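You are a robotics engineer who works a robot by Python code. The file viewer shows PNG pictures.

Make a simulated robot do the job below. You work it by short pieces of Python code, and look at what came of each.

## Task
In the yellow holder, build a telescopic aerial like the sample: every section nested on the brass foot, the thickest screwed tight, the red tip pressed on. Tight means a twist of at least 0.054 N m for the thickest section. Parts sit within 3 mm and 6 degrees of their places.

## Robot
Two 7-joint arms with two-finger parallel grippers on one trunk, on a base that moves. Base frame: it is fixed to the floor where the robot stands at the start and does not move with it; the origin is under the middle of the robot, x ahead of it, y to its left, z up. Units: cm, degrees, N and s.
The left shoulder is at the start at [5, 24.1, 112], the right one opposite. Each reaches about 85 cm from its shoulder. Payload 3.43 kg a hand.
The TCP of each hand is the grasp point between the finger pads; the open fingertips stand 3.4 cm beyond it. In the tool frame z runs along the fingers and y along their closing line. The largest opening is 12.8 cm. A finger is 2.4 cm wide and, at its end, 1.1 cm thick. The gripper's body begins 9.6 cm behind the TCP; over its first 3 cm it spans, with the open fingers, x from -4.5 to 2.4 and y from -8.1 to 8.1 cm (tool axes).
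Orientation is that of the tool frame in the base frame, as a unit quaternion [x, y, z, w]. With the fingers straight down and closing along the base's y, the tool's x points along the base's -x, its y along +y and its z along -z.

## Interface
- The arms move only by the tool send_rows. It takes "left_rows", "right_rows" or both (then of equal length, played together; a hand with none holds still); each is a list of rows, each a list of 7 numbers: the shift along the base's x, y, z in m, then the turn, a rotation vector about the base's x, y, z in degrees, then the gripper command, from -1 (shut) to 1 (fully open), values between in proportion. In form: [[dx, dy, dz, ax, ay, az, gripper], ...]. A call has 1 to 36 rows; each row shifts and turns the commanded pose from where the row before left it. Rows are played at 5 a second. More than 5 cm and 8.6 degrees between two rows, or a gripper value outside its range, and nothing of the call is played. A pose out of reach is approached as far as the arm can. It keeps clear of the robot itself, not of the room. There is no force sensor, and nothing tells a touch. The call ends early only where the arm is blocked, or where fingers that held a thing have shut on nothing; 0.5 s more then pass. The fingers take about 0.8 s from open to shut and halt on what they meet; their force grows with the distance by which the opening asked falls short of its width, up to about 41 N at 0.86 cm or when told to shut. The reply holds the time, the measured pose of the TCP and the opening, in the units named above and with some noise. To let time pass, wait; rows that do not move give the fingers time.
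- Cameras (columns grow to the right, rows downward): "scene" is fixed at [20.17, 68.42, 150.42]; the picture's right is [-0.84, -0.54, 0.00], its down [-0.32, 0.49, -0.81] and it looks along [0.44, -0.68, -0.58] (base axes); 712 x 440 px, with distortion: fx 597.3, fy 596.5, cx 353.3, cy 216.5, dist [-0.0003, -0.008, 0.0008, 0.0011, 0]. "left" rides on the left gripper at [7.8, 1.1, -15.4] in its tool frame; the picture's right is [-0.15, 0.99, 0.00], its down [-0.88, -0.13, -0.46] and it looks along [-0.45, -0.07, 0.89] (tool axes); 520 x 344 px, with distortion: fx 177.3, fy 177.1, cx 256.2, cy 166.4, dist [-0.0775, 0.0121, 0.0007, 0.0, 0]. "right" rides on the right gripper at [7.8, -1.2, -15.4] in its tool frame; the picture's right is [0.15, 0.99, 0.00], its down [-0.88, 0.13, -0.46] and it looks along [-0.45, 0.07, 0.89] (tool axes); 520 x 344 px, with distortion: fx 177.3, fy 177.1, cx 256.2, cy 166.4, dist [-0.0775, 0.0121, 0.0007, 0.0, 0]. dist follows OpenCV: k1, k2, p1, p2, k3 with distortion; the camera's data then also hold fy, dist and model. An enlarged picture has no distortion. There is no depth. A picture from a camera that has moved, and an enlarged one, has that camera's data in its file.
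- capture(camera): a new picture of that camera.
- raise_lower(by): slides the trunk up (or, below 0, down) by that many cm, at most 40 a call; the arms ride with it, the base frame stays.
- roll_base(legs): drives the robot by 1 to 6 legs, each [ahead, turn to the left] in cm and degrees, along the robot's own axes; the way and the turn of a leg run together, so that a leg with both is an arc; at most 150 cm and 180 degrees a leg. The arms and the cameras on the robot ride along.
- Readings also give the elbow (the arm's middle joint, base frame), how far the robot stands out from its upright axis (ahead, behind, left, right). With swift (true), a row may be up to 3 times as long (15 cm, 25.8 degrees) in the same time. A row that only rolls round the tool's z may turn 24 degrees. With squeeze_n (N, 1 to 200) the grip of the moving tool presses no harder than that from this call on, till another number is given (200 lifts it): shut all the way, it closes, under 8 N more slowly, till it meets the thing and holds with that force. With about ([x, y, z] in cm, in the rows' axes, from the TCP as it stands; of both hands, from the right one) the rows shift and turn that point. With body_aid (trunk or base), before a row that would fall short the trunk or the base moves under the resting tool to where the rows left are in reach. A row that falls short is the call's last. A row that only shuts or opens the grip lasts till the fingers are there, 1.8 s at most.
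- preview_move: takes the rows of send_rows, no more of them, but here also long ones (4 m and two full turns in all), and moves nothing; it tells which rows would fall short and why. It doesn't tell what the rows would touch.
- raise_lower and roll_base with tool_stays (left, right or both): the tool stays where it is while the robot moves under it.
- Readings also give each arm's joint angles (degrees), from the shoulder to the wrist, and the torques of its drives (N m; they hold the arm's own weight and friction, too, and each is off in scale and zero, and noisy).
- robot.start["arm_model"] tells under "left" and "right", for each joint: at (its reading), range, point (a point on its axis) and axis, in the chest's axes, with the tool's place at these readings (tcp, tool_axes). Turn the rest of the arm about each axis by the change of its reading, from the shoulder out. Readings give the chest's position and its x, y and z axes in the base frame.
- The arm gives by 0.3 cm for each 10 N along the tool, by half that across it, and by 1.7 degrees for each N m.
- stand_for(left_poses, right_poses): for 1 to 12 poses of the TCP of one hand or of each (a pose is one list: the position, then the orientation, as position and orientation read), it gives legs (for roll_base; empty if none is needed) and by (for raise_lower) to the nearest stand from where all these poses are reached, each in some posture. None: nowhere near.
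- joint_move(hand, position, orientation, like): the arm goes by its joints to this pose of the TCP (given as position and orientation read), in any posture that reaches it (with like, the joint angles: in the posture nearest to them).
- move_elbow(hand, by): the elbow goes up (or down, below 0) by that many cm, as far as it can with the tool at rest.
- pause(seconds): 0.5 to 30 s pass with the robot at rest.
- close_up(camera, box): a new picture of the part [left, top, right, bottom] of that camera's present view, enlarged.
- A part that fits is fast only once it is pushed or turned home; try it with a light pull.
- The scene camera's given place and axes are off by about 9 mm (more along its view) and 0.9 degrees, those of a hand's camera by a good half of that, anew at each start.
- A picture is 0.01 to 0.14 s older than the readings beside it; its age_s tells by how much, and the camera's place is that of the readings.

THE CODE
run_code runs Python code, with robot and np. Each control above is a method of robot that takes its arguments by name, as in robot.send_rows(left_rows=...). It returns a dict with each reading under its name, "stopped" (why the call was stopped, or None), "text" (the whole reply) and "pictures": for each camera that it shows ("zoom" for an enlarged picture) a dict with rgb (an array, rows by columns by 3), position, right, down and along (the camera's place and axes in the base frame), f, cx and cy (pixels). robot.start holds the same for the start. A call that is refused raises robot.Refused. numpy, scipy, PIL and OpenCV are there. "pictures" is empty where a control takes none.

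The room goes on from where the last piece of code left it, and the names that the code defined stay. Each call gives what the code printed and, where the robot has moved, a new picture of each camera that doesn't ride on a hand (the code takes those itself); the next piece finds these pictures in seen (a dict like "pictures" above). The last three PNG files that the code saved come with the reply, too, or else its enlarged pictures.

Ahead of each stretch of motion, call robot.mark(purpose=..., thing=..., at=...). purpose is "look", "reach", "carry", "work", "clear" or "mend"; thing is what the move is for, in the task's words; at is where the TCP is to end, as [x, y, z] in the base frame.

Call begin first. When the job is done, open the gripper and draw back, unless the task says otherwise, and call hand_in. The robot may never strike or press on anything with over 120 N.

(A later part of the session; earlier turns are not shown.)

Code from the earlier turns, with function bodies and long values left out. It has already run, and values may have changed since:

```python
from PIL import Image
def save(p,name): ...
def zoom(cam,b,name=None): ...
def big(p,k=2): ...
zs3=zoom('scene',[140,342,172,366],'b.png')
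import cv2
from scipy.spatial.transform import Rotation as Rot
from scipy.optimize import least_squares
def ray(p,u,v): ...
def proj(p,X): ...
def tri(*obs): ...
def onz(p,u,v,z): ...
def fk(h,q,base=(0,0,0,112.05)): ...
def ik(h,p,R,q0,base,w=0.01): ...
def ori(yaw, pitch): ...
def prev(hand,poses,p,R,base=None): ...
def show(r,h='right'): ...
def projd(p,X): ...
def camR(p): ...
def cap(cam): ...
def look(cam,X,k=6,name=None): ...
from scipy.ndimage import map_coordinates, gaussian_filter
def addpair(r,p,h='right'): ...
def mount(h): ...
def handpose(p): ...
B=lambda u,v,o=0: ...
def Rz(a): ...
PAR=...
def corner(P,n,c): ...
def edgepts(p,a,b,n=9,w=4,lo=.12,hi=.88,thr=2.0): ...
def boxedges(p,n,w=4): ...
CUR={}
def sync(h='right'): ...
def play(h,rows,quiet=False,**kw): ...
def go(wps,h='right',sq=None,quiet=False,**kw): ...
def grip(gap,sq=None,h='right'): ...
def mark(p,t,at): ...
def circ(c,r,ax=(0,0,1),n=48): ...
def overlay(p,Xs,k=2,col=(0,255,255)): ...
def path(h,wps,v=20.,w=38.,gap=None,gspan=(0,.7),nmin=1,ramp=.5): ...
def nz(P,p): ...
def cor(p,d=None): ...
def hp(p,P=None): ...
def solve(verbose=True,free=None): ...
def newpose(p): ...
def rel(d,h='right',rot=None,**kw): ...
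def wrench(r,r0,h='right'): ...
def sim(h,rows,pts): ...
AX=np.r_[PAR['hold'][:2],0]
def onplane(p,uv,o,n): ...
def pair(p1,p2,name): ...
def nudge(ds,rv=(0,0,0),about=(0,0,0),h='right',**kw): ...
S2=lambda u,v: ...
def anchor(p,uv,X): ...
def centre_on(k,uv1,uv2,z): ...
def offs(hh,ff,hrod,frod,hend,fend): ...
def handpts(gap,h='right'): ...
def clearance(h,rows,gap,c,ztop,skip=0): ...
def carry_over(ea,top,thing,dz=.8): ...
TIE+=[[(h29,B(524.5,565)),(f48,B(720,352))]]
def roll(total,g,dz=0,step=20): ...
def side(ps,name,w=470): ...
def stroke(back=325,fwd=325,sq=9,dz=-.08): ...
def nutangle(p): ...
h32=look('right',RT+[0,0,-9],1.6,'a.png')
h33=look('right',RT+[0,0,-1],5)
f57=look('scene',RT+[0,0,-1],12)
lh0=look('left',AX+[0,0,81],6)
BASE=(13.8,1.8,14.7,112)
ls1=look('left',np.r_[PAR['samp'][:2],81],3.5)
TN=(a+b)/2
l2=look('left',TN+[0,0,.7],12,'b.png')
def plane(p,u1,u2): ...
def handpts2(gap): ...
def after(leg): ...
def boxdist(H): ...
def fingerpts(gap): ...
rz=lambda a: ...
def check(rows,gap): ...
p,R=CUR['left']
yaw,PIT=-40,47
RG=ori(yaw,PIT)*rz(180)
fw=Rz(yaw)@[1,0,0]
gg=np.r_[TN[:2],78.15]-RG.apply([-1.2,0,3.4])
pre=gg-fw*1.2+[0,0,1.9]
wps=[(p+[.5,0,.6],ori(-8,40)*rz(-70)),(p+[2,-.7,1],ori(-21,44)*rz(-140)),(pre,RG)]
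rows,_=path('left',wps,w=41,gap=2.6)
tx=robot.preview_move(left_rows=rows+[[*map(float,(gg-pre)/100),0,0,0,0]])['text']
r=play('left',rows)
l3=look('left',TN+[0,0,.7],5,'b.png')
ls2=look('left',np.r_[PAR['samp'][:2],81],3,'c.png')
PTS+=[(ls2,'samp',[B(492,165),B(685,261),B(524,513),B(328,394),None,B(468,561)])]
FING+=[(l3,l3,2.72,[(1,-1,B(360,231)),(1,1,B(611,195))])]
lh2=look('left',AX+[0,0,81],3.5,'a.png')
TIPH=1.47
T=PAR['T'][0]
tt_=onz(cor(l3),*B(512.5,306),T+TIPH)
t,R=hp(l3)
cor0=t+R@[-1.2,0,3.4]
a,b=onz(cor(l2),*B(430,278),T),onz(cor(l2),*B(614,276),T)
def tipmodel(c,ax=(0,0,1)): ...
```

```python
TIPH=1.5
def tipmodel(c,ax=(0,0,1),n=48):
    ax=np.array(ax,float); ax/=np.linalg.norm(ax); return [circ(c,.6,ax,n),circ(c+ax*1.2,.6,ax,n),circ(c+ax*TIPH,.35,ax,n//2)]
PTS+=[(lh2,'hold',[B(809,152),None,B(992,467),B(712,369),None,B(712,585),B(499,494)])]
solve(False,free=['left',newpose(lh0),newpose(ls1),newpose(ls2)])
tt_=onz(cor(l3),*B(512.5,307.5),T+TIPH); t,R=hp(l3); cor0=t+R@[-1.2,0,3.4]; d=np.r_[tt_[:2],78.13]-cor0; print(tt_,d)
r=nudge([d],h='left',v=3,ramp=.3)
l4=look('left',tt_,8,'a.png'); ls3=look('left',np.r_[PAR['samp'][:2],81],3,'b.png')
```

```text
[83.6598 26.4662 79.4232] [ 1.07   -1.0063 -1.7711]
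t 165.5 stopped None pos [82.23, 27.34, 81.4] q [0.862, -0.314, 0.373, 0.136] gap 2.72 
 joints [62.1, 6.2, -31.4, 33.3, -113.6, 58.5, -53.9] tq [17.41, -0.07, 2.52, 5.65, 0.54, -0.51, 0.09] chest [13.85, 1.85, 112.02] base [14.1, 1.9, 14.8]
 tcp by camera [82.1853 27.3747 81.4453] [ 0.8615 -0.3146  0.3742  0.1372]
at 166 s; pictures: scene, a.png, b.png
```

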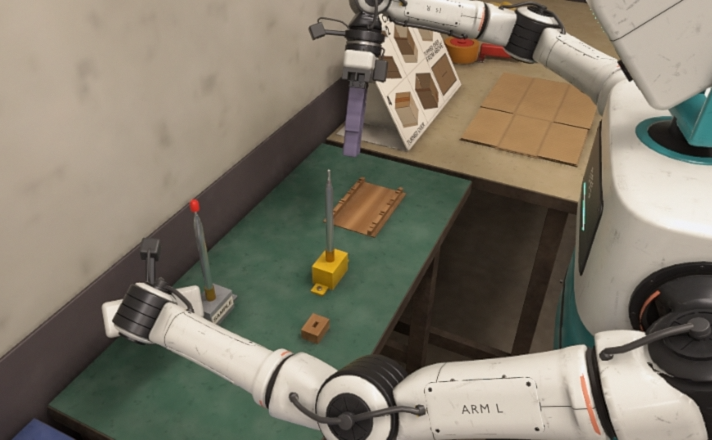

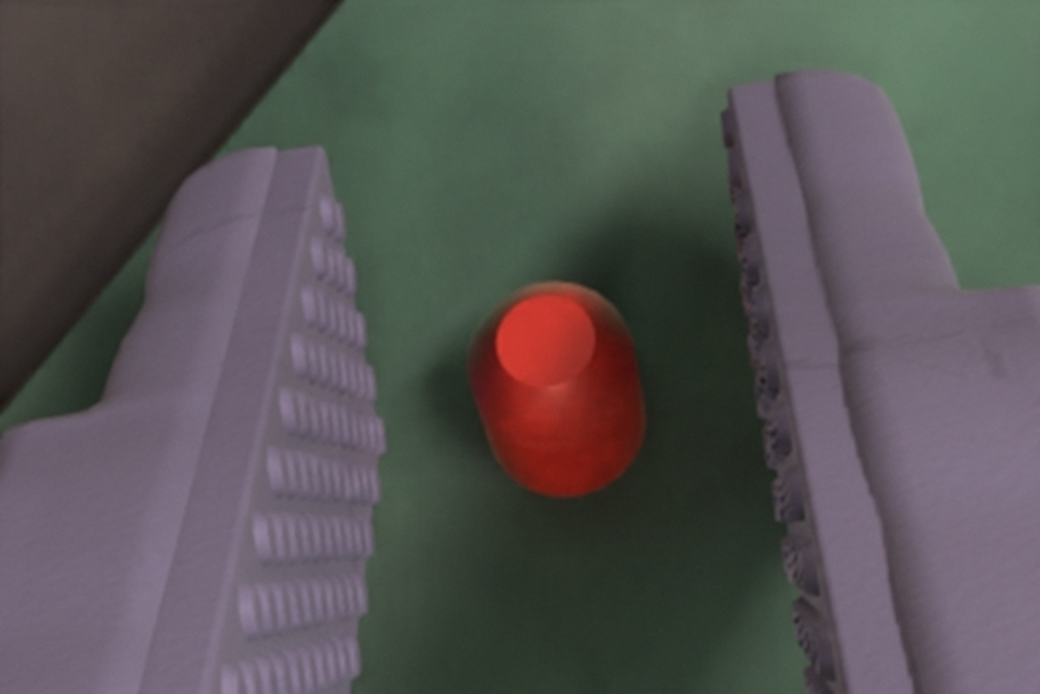

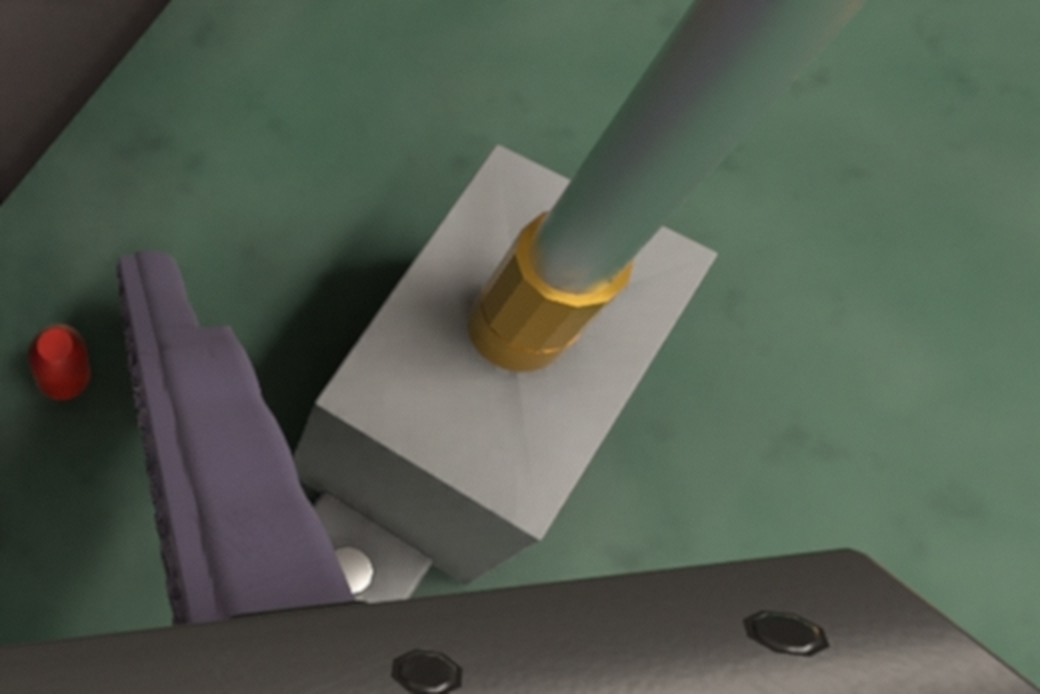

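```python
PTS+=[(ls3,'samp',[B(498,144),B(717,253),B(540,540),B(315,404),None,B(466,584)])]; TIE+=[[(l3,B(512.5,307.5)),(l4,B(545.5,340.5))]]
solve(free=[newpose(ls3)])
tt_=onz(cor(l4),*B(545.5,340.5),T+TIPH); t,R=hp(l4); cor0=t+R@[-1.2,0,3.4]; d=tt_-cor0; print(tt_,cor0,'along',d@fw,'lateral',d@R[:,1])
if abs(d@fw)<.22 and abs(d@R[:,1])<.2 and cor0[2]<78.3:
    r=grip(0,sq=25,h='left'); l5=look('left',tt_,8,'a.png'); ls4=look('left',np.r_[PAR['samp'][:2],81],3,'b.png')
```

```text
pt left 71 samp 0.39; tie 0.25; 
nleft71 [-0.138  0.044  0.015 -0.047 -0.086 -0.006] +- [0.039 0.033 0.041 0.094 0.104 0.091]
[83.647  26.4632 79.4232] [83.5148 26.4837 78.1585] along 0.11436900018353625 lateral -0.06949697149877485
t 167.0 stopped None pos [82.3, 27.52, 81.5] q [0.863, -0.311, 0.374, 0.135] gap 1.16 
 joints [61.8, 6.4, -31.6, 33.9, -113.9, 58.3, -53.1] tq [16.95, 0.0, 2.82, 5.6, 0.51, -0.4, 0.09] chest [13.84, 1.86, 112.02] base [14.1, 1.9, 14.8]
 tcp by camera [82.4584 27.4593 81.4972] [ 0.8633 -0.3107  0.3743  0.1345]
at 167 s; pictures: scene, a.png, b.png
```

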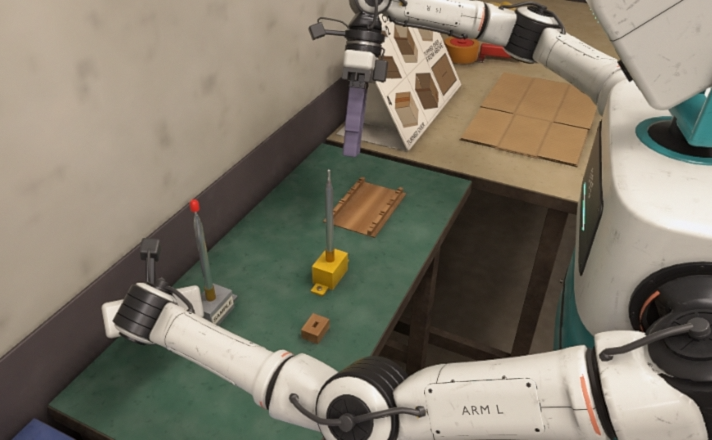

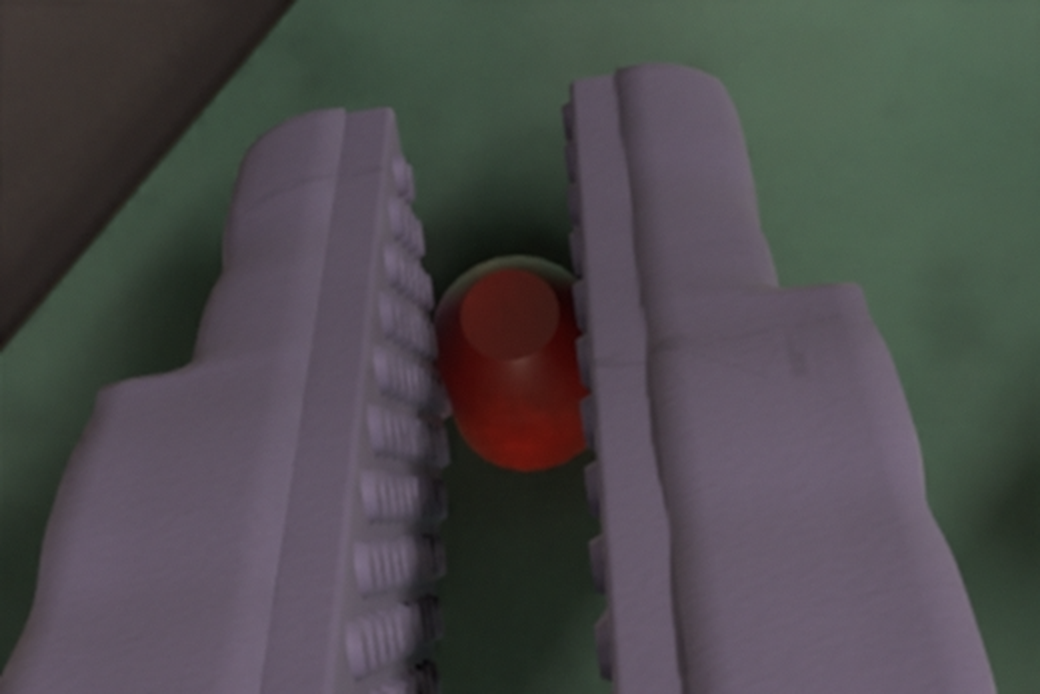

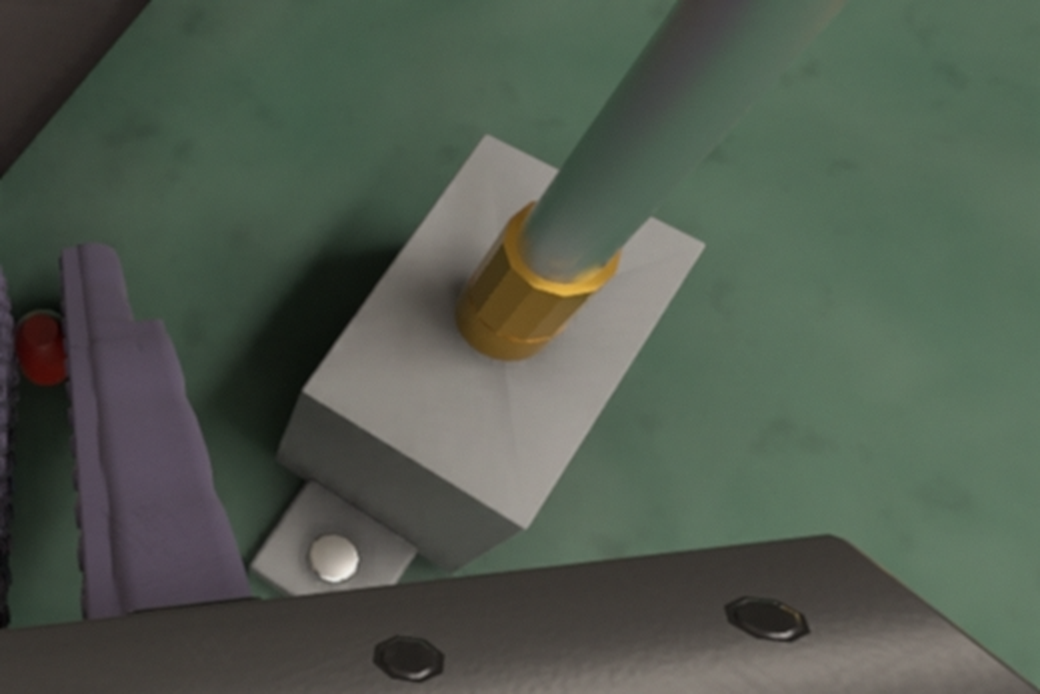

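```python
PTS+=[(ls4,'samp',[B(486,134),B(705,244),B(527,529),B(302,391),None,B(454,574),B(277,459)])]
solve(False,free=[newpose(ls4)])
tt_=onz(cor(l5),*B(509,314),T+TIPH); t,R=hp(l5); tb=R.T@(tt_-[0,0,TIPH]-t); tax=R.T@[0,0,1]; print(tt_,tb,tax,tt_-(t+R@[-1.2,0,3.4]))
PTS+=[(h32,'hold',[B(697,347),B(677,405),None,B(629,310)]),(h33,'block',[B(1000,168),B(975,275),B(867,204),B(888,98)])]; TIE+=[[(h33,B(471,372)),(f57,S2(515,1002))],[(h33,B(707,350)),(f57,S2(520,1410))]]
solve(free=[newpose(h32)]); RT=tri((cor(h33),*B(471,372)),(cor(f57),*S2(515,1002))); print(RT); RT=RT[0]
p,Rc=CUR['left']; RQ=rz(10)*Rot.from_matrix(R); q=RT+[0,0,1.0]-RQ.apply(tb)
wps=[(p+[0,0,1]-fw*.3,None,4),(p+[0,0,7]-fw*7,None,14),([67,28,99],RQ),(q+[-1,3,1.5],RQ),(q+[0,0,.8],RQ,8),(q,RQ,4)]
rows,_=path('left',wps); check(rows,1.2); print(clearance('left',rows,1.2,RT,100.6)); print(robot.preview_move(left_rows=rows+[[0,0,-.03,0,0,0,-1]])['text'])
```

```text
[83.7055 26.5019 79.4232] [-1.2812 -0.0147  3.6773] [ 0.7295 -0.0008 -0.684 ] [ 0.1226 -0.0819  1.2511]
pt right 67 hold 1.18; pt right 67 block 0.57; tie 0.34; tie 0.34; 
nright67 [-0.002 -0.061 -0.006 -0.131  0.001  0.03 ] +- [0.055 0.039 0.066 0.065 0.071 0.092]
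(array([ 66.3596,   3.1544, 100.5831]), [0.008, 0.008])
pole [ 4.8  5.1  5.4  5.7  6.1  6.   5.8  6.   7.   7.5  7.2  7.7  9.7 12.6 15.6 17.7 19.  19.3 19.1 19. ] 
box [ 1.8  1.9  2.2  2.6  3.7  5.5  7.4  9.8 12.7 14.9 16.6 18.1 19.7 21.7 23.8 25.3 25.9 25.9 25.7 25.6] 
wall 2.3 zmin 78.46
(array([22.4, 22.5, 22.9, 23.7, 24.7, 24.9, 24.3, 23.2, 22.6, 20.5, 17.5, 13.8, 10.2,  6.9,  4.6,  3.1,  2.5,  1.8,  1.5,  1.4]), np.float64(78.5))
every row is in reach
at 167 s; pictures: scene
```

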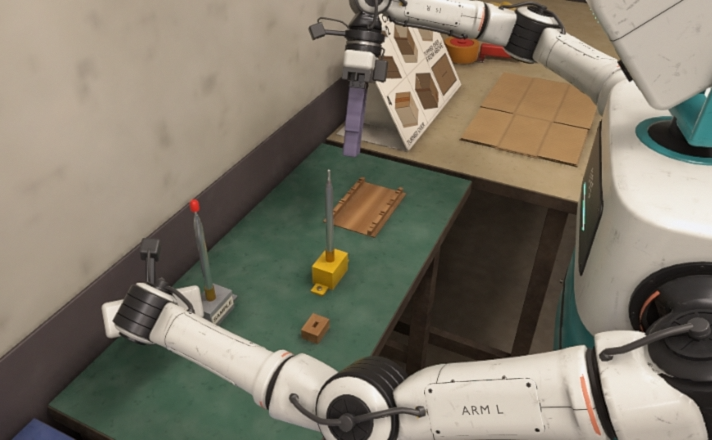

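```python
mark('carry','red tip',q); r=play('left',rows); print(r['right_position'])
def rlook(X,k):
    z=look('right',X,k); z.update({kk:h33[kk] for kk in ('position','right','down','along','pose')}); z.pop('_R',None); return z
r1_=rlook(RT+[0,0,.7],8); l6=look('left',RT+[0,0,1],6); Image.fromarray(np.vstack([np.array(big(r1_)),np.array(big(l6))])).save('a.png')
f61=look('scene',RT+[0,0,1],8,'b.png'); big(r['pic']).save('c.png')
```

```text
t 171.4 stopped None pos [64.55, 3.96, 104.91] q [0.886, -0.236, 0.386, 0.1] gap 1.15 
 joints [66.9, 1.6, -48.2, 104.2, -137.9, 94.1, 29.1] tq [12.73, -1.6, 5.22, 2.08, -0.4, -0.79, 0.02] chest [13.85, 1.86, 112.04] base [14.1, 1.9, 14.8]
 tcp by camera [ 64.7683   3.9939 105.0679] [ 0.8863 -0.2367  0.3852  0.0999]
[70.89, -11.07, 98.61]
at 171 s; pictures: scene, a.png, b.png, c.png
```

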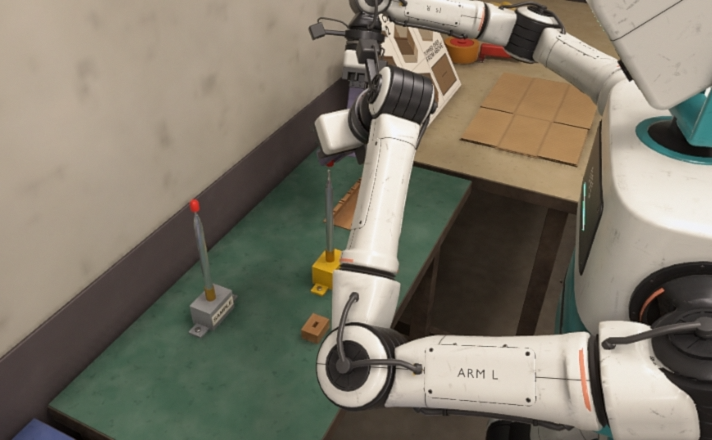

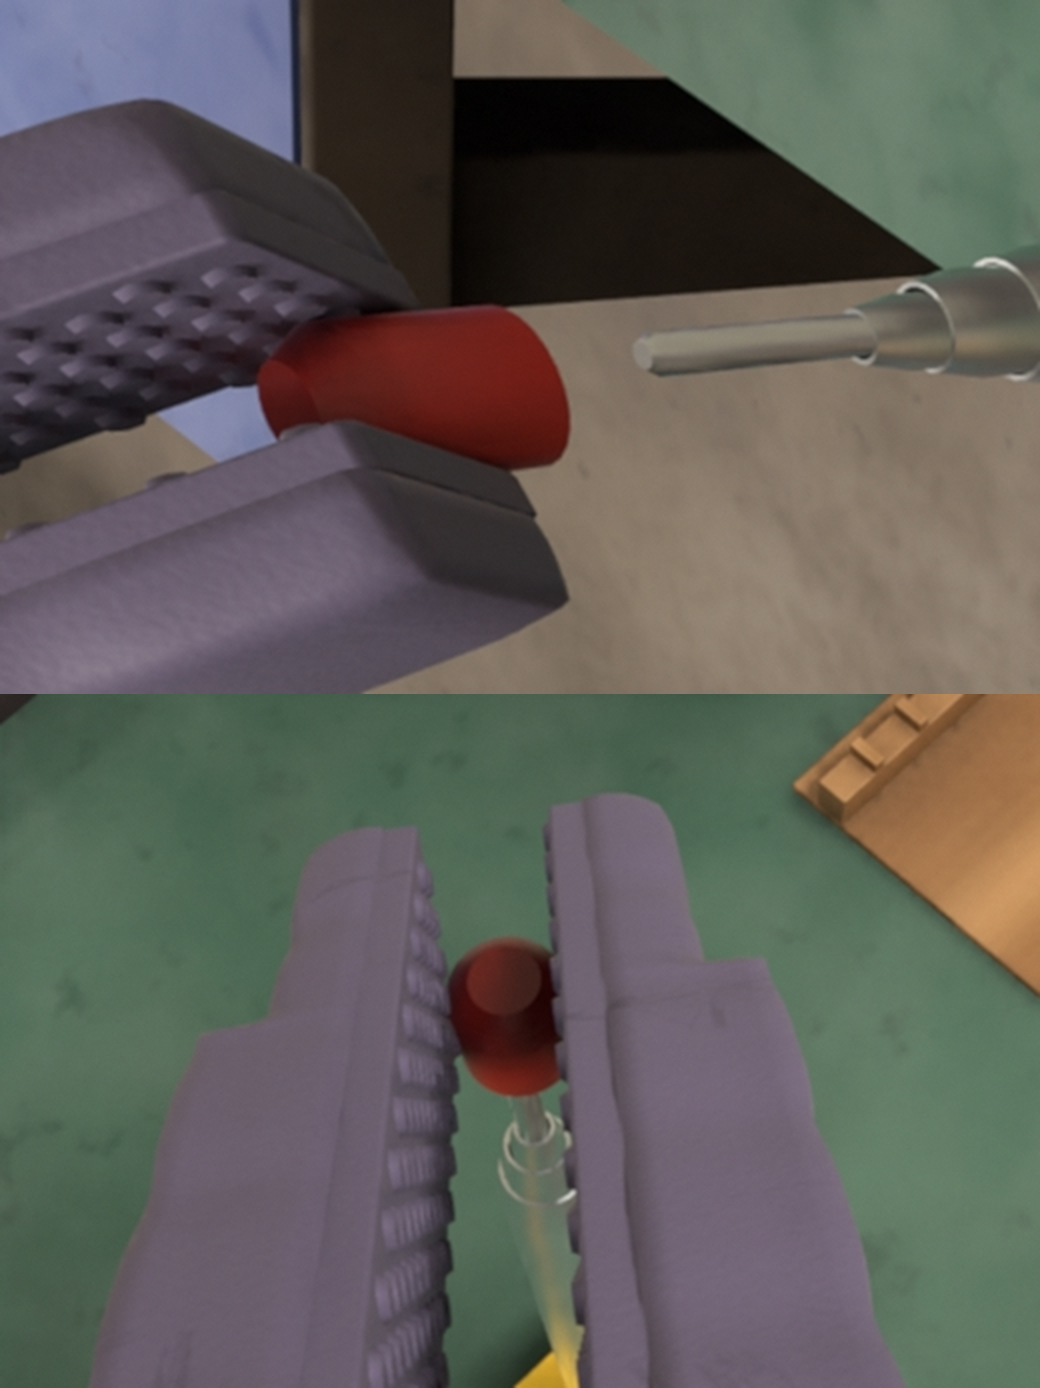

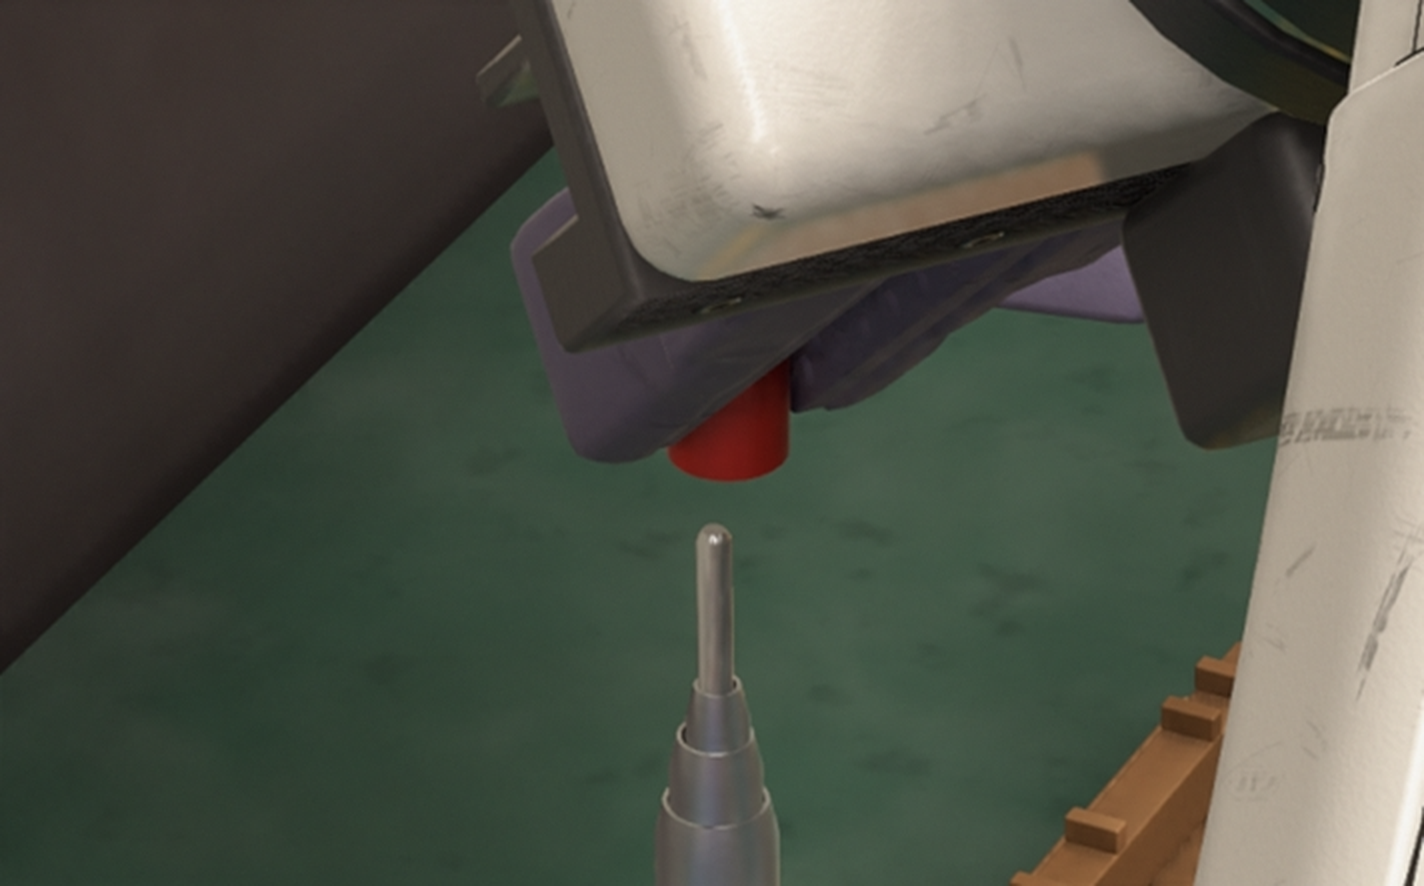

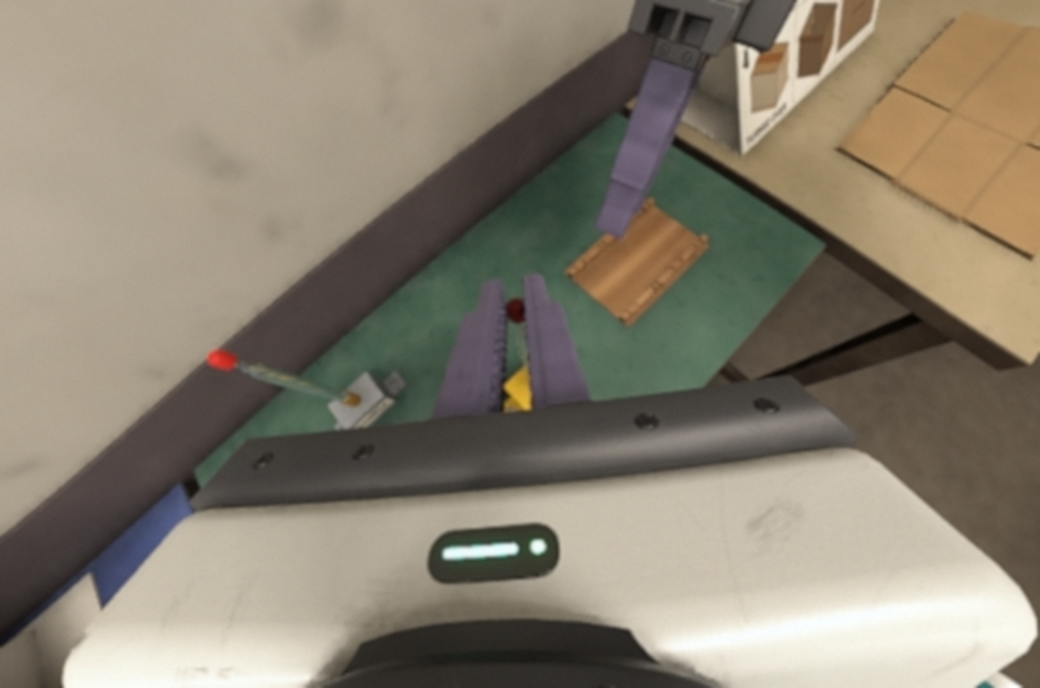

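```python
def redpts(p):
    k=4; im=cv2.resize(gaussian_filter(p['rgb'].astype(np.float32),(.6,.6,0)),None,fx=k,fy=k,interpolation=cv2.INTER_CUBIC)
    m=((im[...,0]>2.0*im[...,1])&(im[...,0]>45)).astype(np.uint8); cs,_=cv2.findContours(m,cv2.RETR_EXTERNAL,cv2.CHAIN_APPROX_NONE); c=max(cs,key=cv2.contourArea)[:,0].astype(float)
    tg=np.roll(c,-10,0)-np.roll(c,10,0); n=np.c_[-tg[:,1],tg[:,0]]; n/=np.linalg.norm(n,axis=1)[:,None]+1e-9
    if np.mean(np.sum(n*(c-c.mean(0)),1))<0: n=-n
    out=[]; s=np.arange(-12,13.)
    for a,b in zip(c[::6],n[::6]):
        G=a+s[:,None]*b; v=np.stack([map_coordinates(im[...,j],[G[:,1],G[:,0]],order=1) for j in range(3)],1); o=v[-3:].mean(0); i=v[:3].mean(0)
        if o[1]<o[2]+4 or o[1]<55: continue
        f=(v[:,1]-i[1])/(o[1]-i[1]); j=np.argmax(f>.5)
        if j>0: out.append((a+b*(s[j-1]+(.5-f[j-1])/(f[j]-f[j-1]))+.5)/k-.5)
    return np.array(out)
def fittip(ps,c0,name=None,tilt=.02):
    P=[(cor(p),redpts(p)) for p in ps]
    def f(x):
        X=np.vstack(tipmodel(x[:3],[x[3],x[4],1],96)); o=[x[3:5]/tilt]
        for q,pts in P:
            h=cv2.convexHull(proj(q,X).astype(np.float32)); o.append([cv2.pointPolygonTest(h,(float(u),float(v)),True) for u,v in pts])
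        return np.concatenate(o)
    s=least_squares(lambda d:f(np.r_[c0,0,0]+d-1),np.ones(5),loss='cauchy',f_scale=1.0,diff_step=2e-3); x=np.r_[c0,0,0]+s.x-1
    if name:
        ims=[overlay(p,tipmodel(x[:3],[x[3],x[4],1])) for p in ps]; Image.fromarray(np.vstack([i if i.shape[1]==1040 else i[:,192:1232] for i in ims])).save(name)
    return x,np.median(abs(s.fun)),[len(a) for _,a in P]
f62=look('scene',RT+[0,0,.3],14)
rt=tri((cor(r1_),*B(642,354)),(cor(f61),*B(714.5,529.5))); print('rod',rt,RT)
c0=tri((cor(r1_),*B(520,386)),(cor(f61),*B(729,449)))[0]; print(c0)
x,e,n=fittip([r1_,f62],c0,'a.png'); print(x,e,n,'d',rt[0]-x[:3])
```

```text
rod (array([ 66.3569,   3.137 , 100.5652]), [0.009, 0.009]) [ 66.3596   3.1544 100.5831]
[ 66.2288   3.0587 101.5004]
[ 66.2768   3.0595 101.5237  -0.0571   0.0126] 0.42706105619704166 [68, 103] d [ 0.0801  0.0775 -0.9585]
at 171 s; pictures: a.png
```

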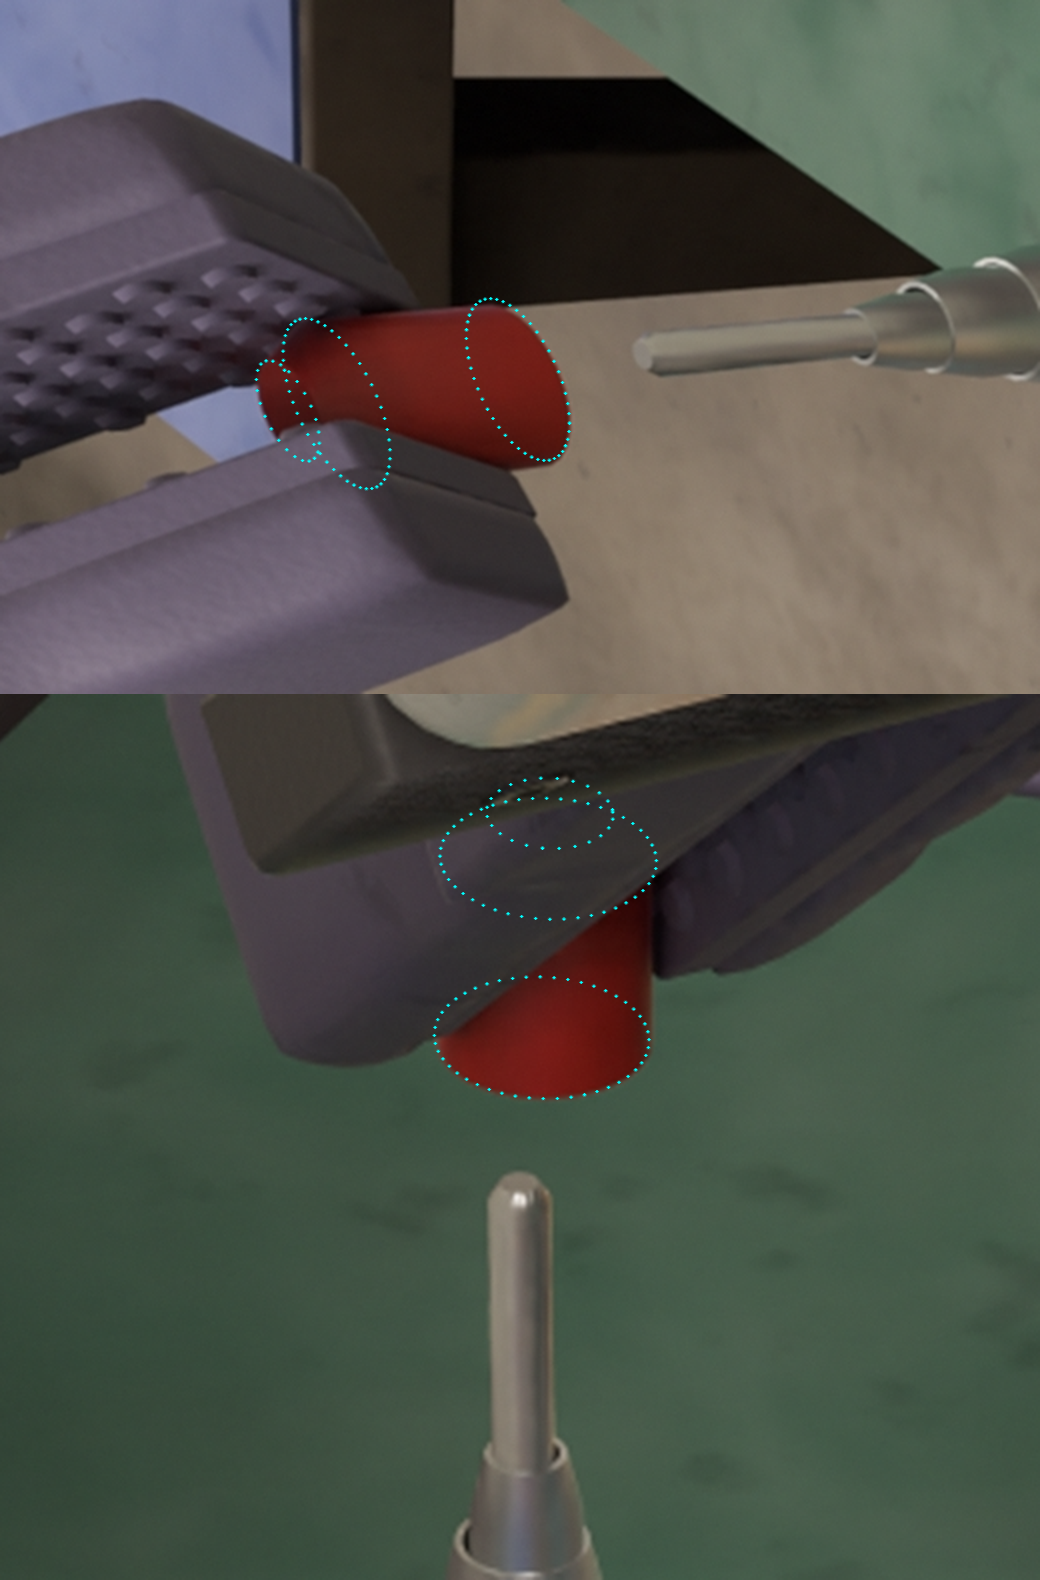

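```python
x,e,n=fittip([r1_,f62],c0,'a.png',tilt=.0005); print(x,e,n,'d',rt[0]-x[:3])
print('top face seen',B(288,407),'model',proj(cor(r1_),x[:3]+[0,0,1.5]))
```

```text
[ 66.2389   3.079  101.5253  -0.0001   0.    ] 0.3955957063479952 [68, 103] d [ 0.118   0.058  -0.9601]
top face seen (143.75, 203.25) model [143.2545 202.3761]
at 171 s; pictures: a.png
```

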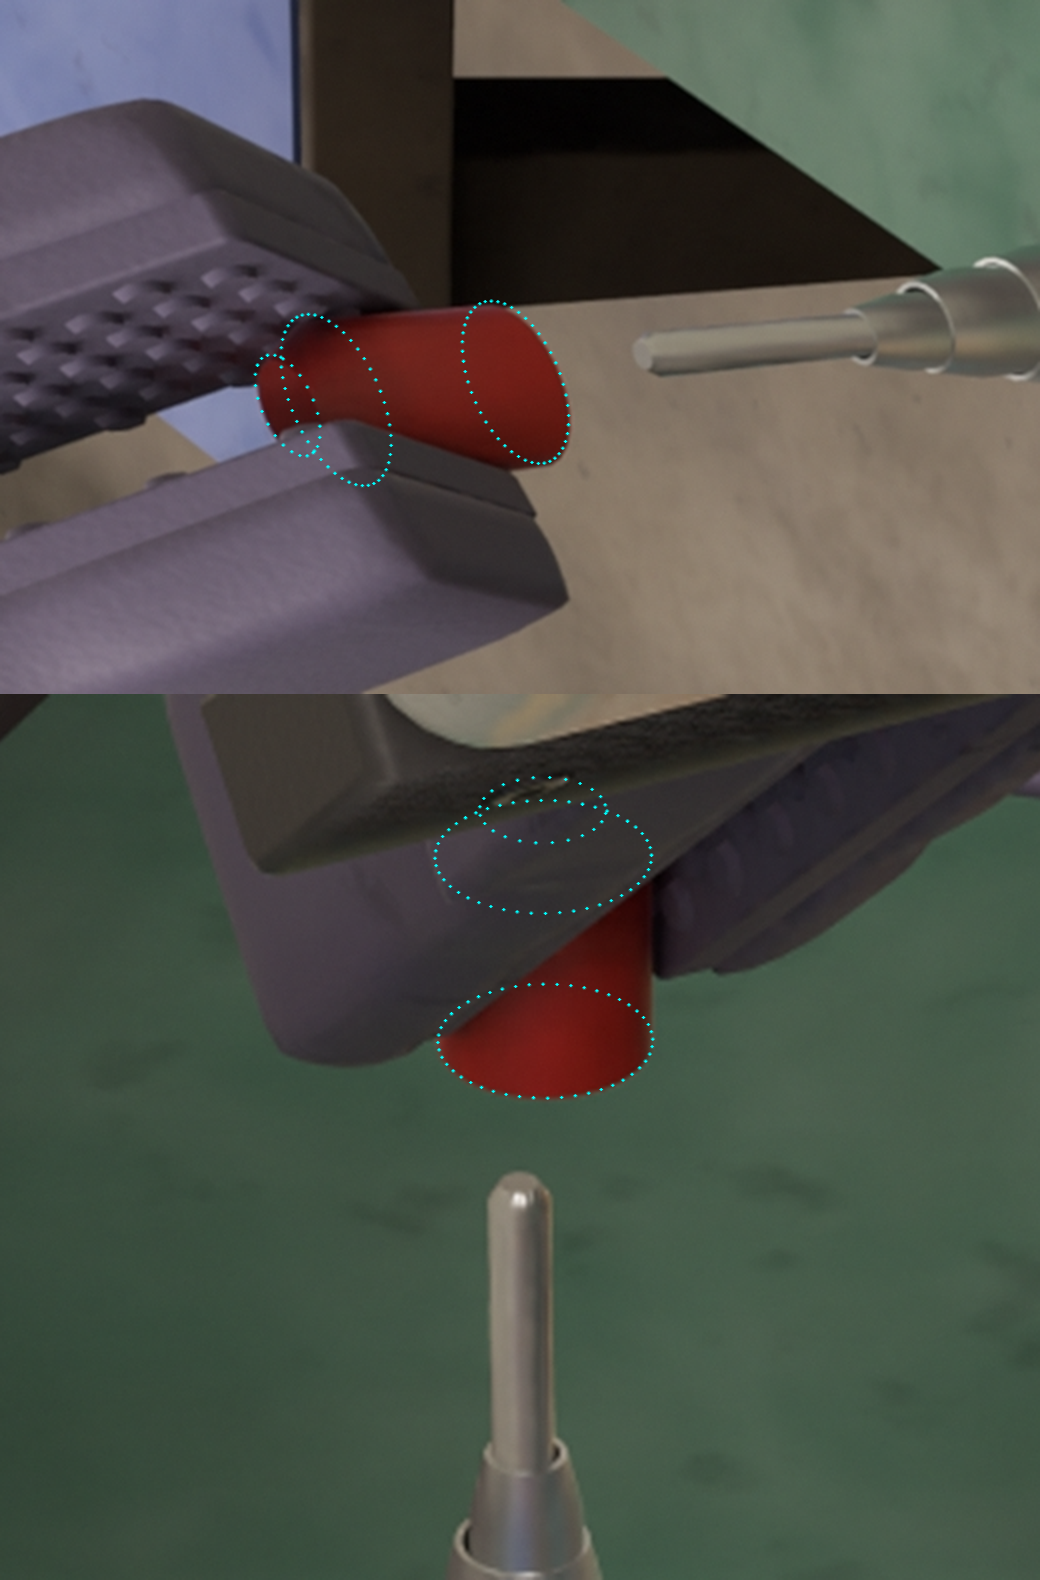

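```python
RT=rt[0]; d=RT-x[:3]
def meas(c0,name='a.png'):
    global r2_,f63
    r2_=rlook(RT+[0,0,0],8); f63=look('scene',RT+[0,0,-.3],14); x,e,n=fittip([r2_,f63],c0,name,tilt=.0005); print('tip',x[:3],round(e,2),n,'to rod top',RT-x[:3]); return x[:3]
mv=np.array([d[0],d[1],d[2]+.25]); r=nudge([mv],h='left',v=1.5,ramp=.3); c=meas(x[:3]+mv)
```

```text
t 172.6 stopped None pos [64.7, 4.09, 104.2] q [0.886, -0.236, 0.386, 0.1] gap 1.15 
 joints [66.0, 2.2, -48.7, 104.5, -138.3, 93.3, 29.0] tq [13.52, -2.52, 5.15, 1.49, -0.3, -0.76, 0.02] chest [13.85, 1.86, 112.04] base [14.1, 1.9, 14.8]
 tcp by camera [ 64.8031   4.0422 104.2447] [ 0.8862 -0.2365  0.3855  0.1006]
tip [ 66.2865   3.2522 100.752 ] 0.49 [58, 102] to rod top [ 0.0704 -0.1152 -0.1868]
at 173 s; pictures: scene, a.png
```

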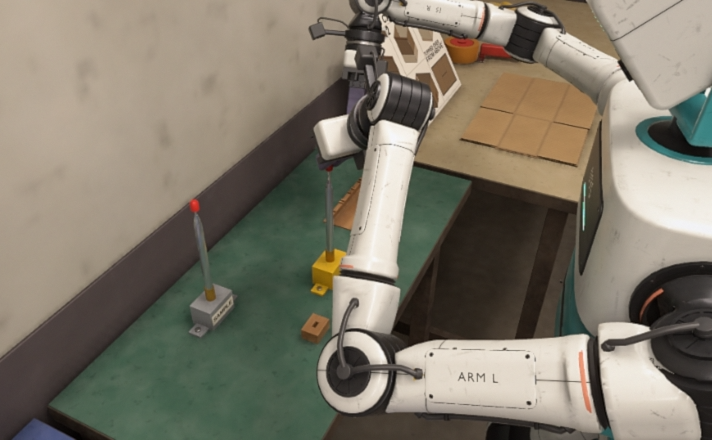

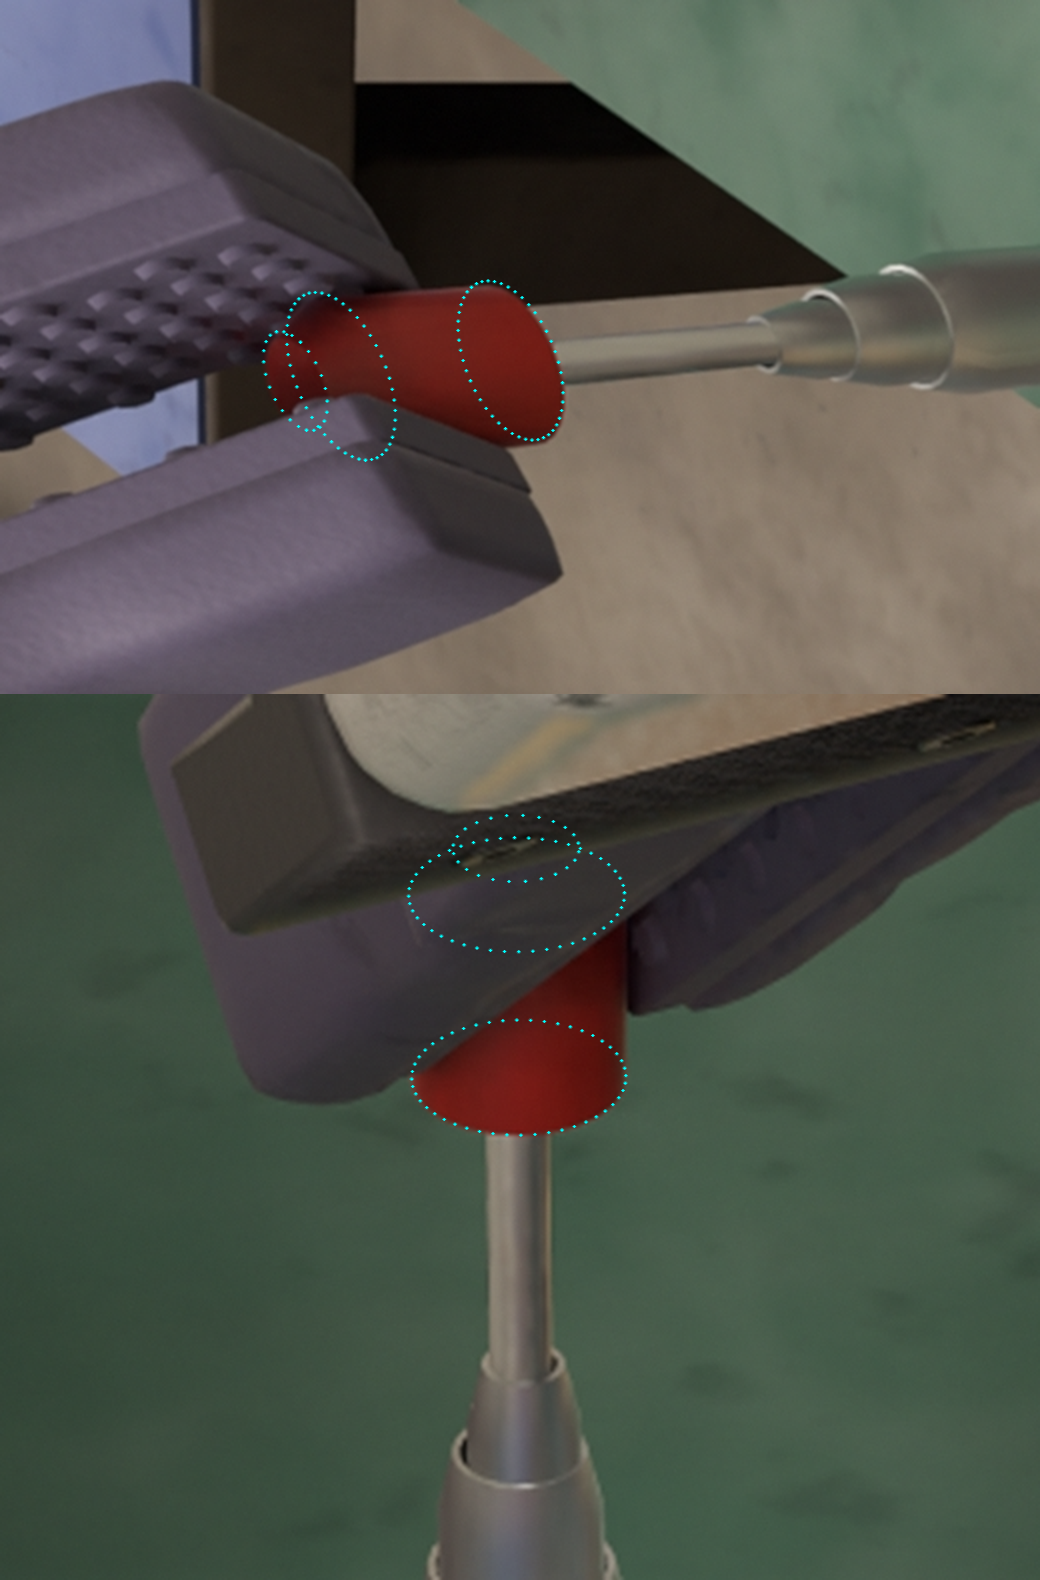

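```python
d=RT-c; mv=np.array([d[0]*.85,d[1]*.85,-.06]); r=nudge([mv],h='left',v=.6,ramp=.2); c=meas(c+mv); rl0=r
```

```text
t 173.2 stopped None pos [64.81, 4.05, 104.16] q [0.886, -0.236, 0.386, 0.099] gap 1.15 
 joints [66.0, 2.2, -48.8, 104.4, -138.4, 93.1, 28.9] tq [12.63, -1.56, 5.18, 2.18, -0.43, -0.74, 0.06] chest [13.84, 1.86, 112.04] base [14.1, 1.9, 14.8]
 tcp by camera [ 64.8565   3.9668 104.2158] [ 0.886  -0.2376  0.3854  0.1001]
tip [ 66.3912   3.2059 100.6852] 0.42 [56, 102] to rod top [-0.0343 -0.0689 -0.12  ]
at 173 s; pictures: scene, a.png
```

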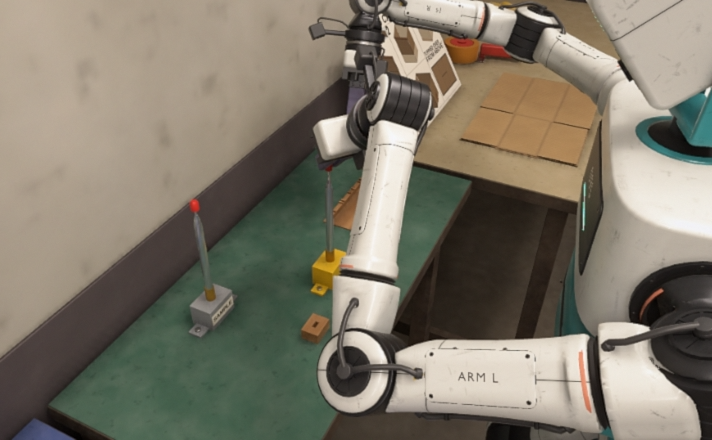

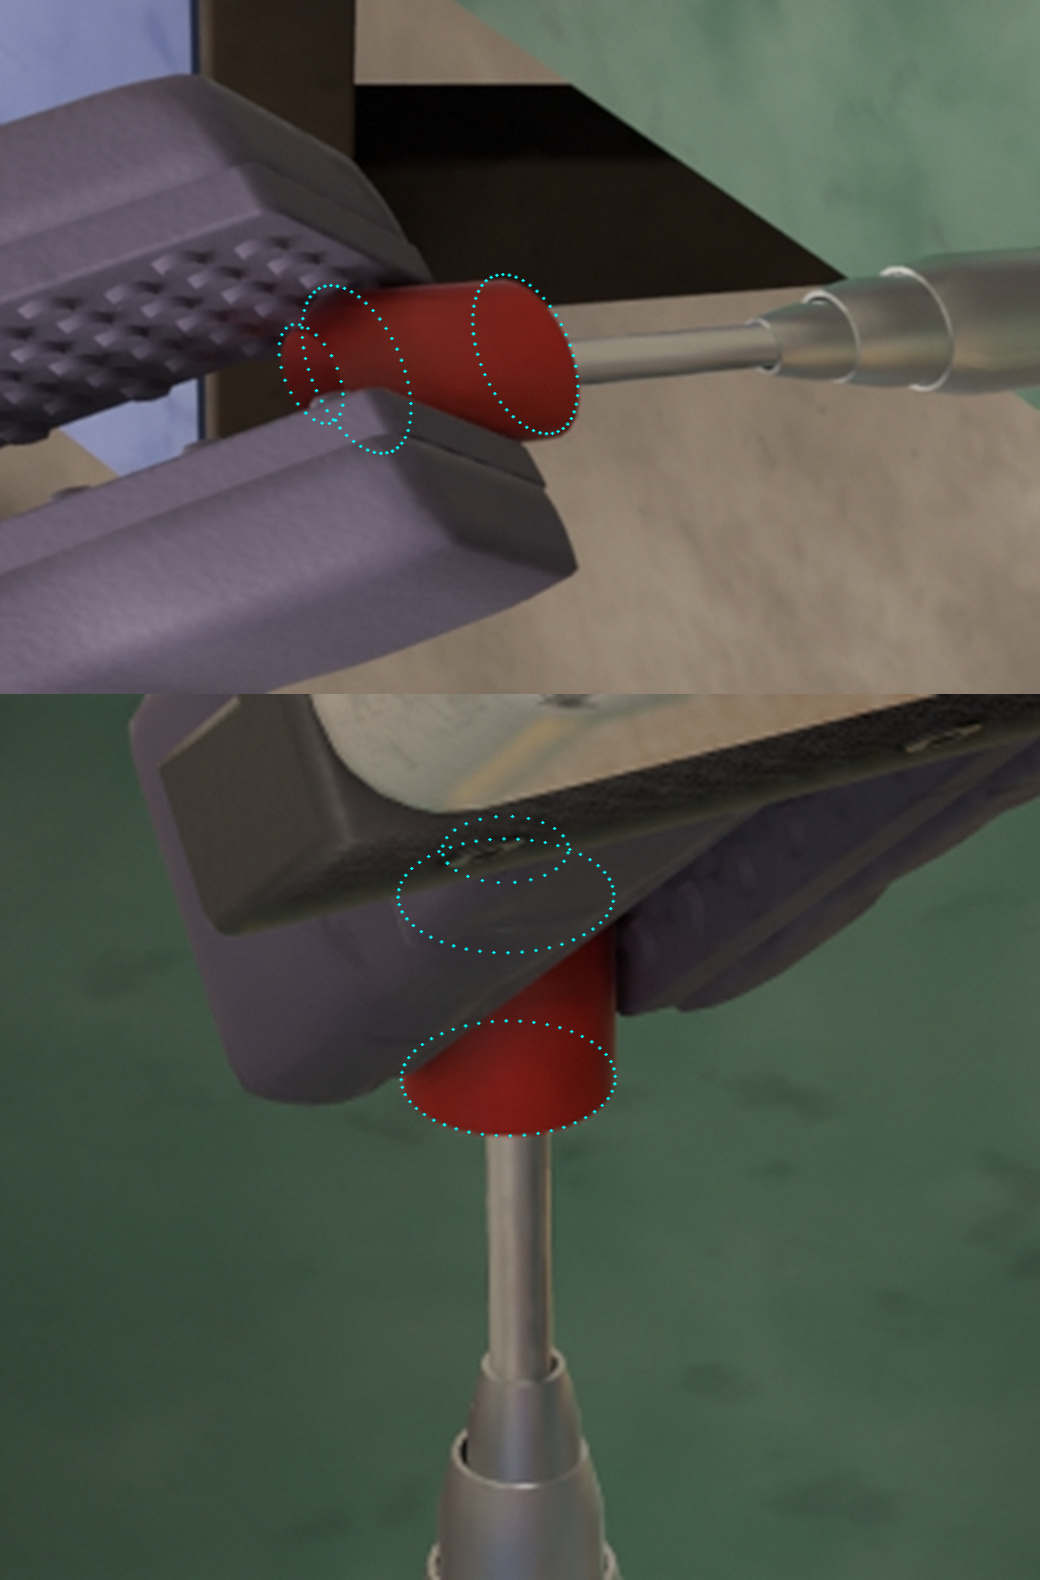

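```python
mark('work','red tip',[64.8,4.0,103.2])
r=nudge([[-.025,-.05,-.04,.4],[-.025,-.05,-.47,.9]],h='left',ramp=.2); c=meas(c+[-.025,-.05,-.4]); print(wrench(r,rl0,'left'))
```

```text
t 174.5 stopped None pos [64.76, 4.08, 103.91] q [0.885, -0.237, 0.387, 0.101] gap 1.15 
 joints [65.5, 2.4, -49.1, 104.7, -138.8, 92.6, 29.0] tq [11.14, -2.07, 4.03, 0.87, -0.15, -0.22, 0.05] chest [13.82, 1.86, 112.05] base [14.1, 1.9, 14.8]
 tcp by camera [ 64.7567   4.005  103.9047] [ 0.8852 -0.2369  0.3875  0.1005]
tip [ 66.3439   3.1531 100.3646] 0.28 [57, 102] to rod top [ 0.013  -0.0161  0.2006]
[-0.7978  0.5168  3.8493]
at 175 s; pictures: scene, a.png
```

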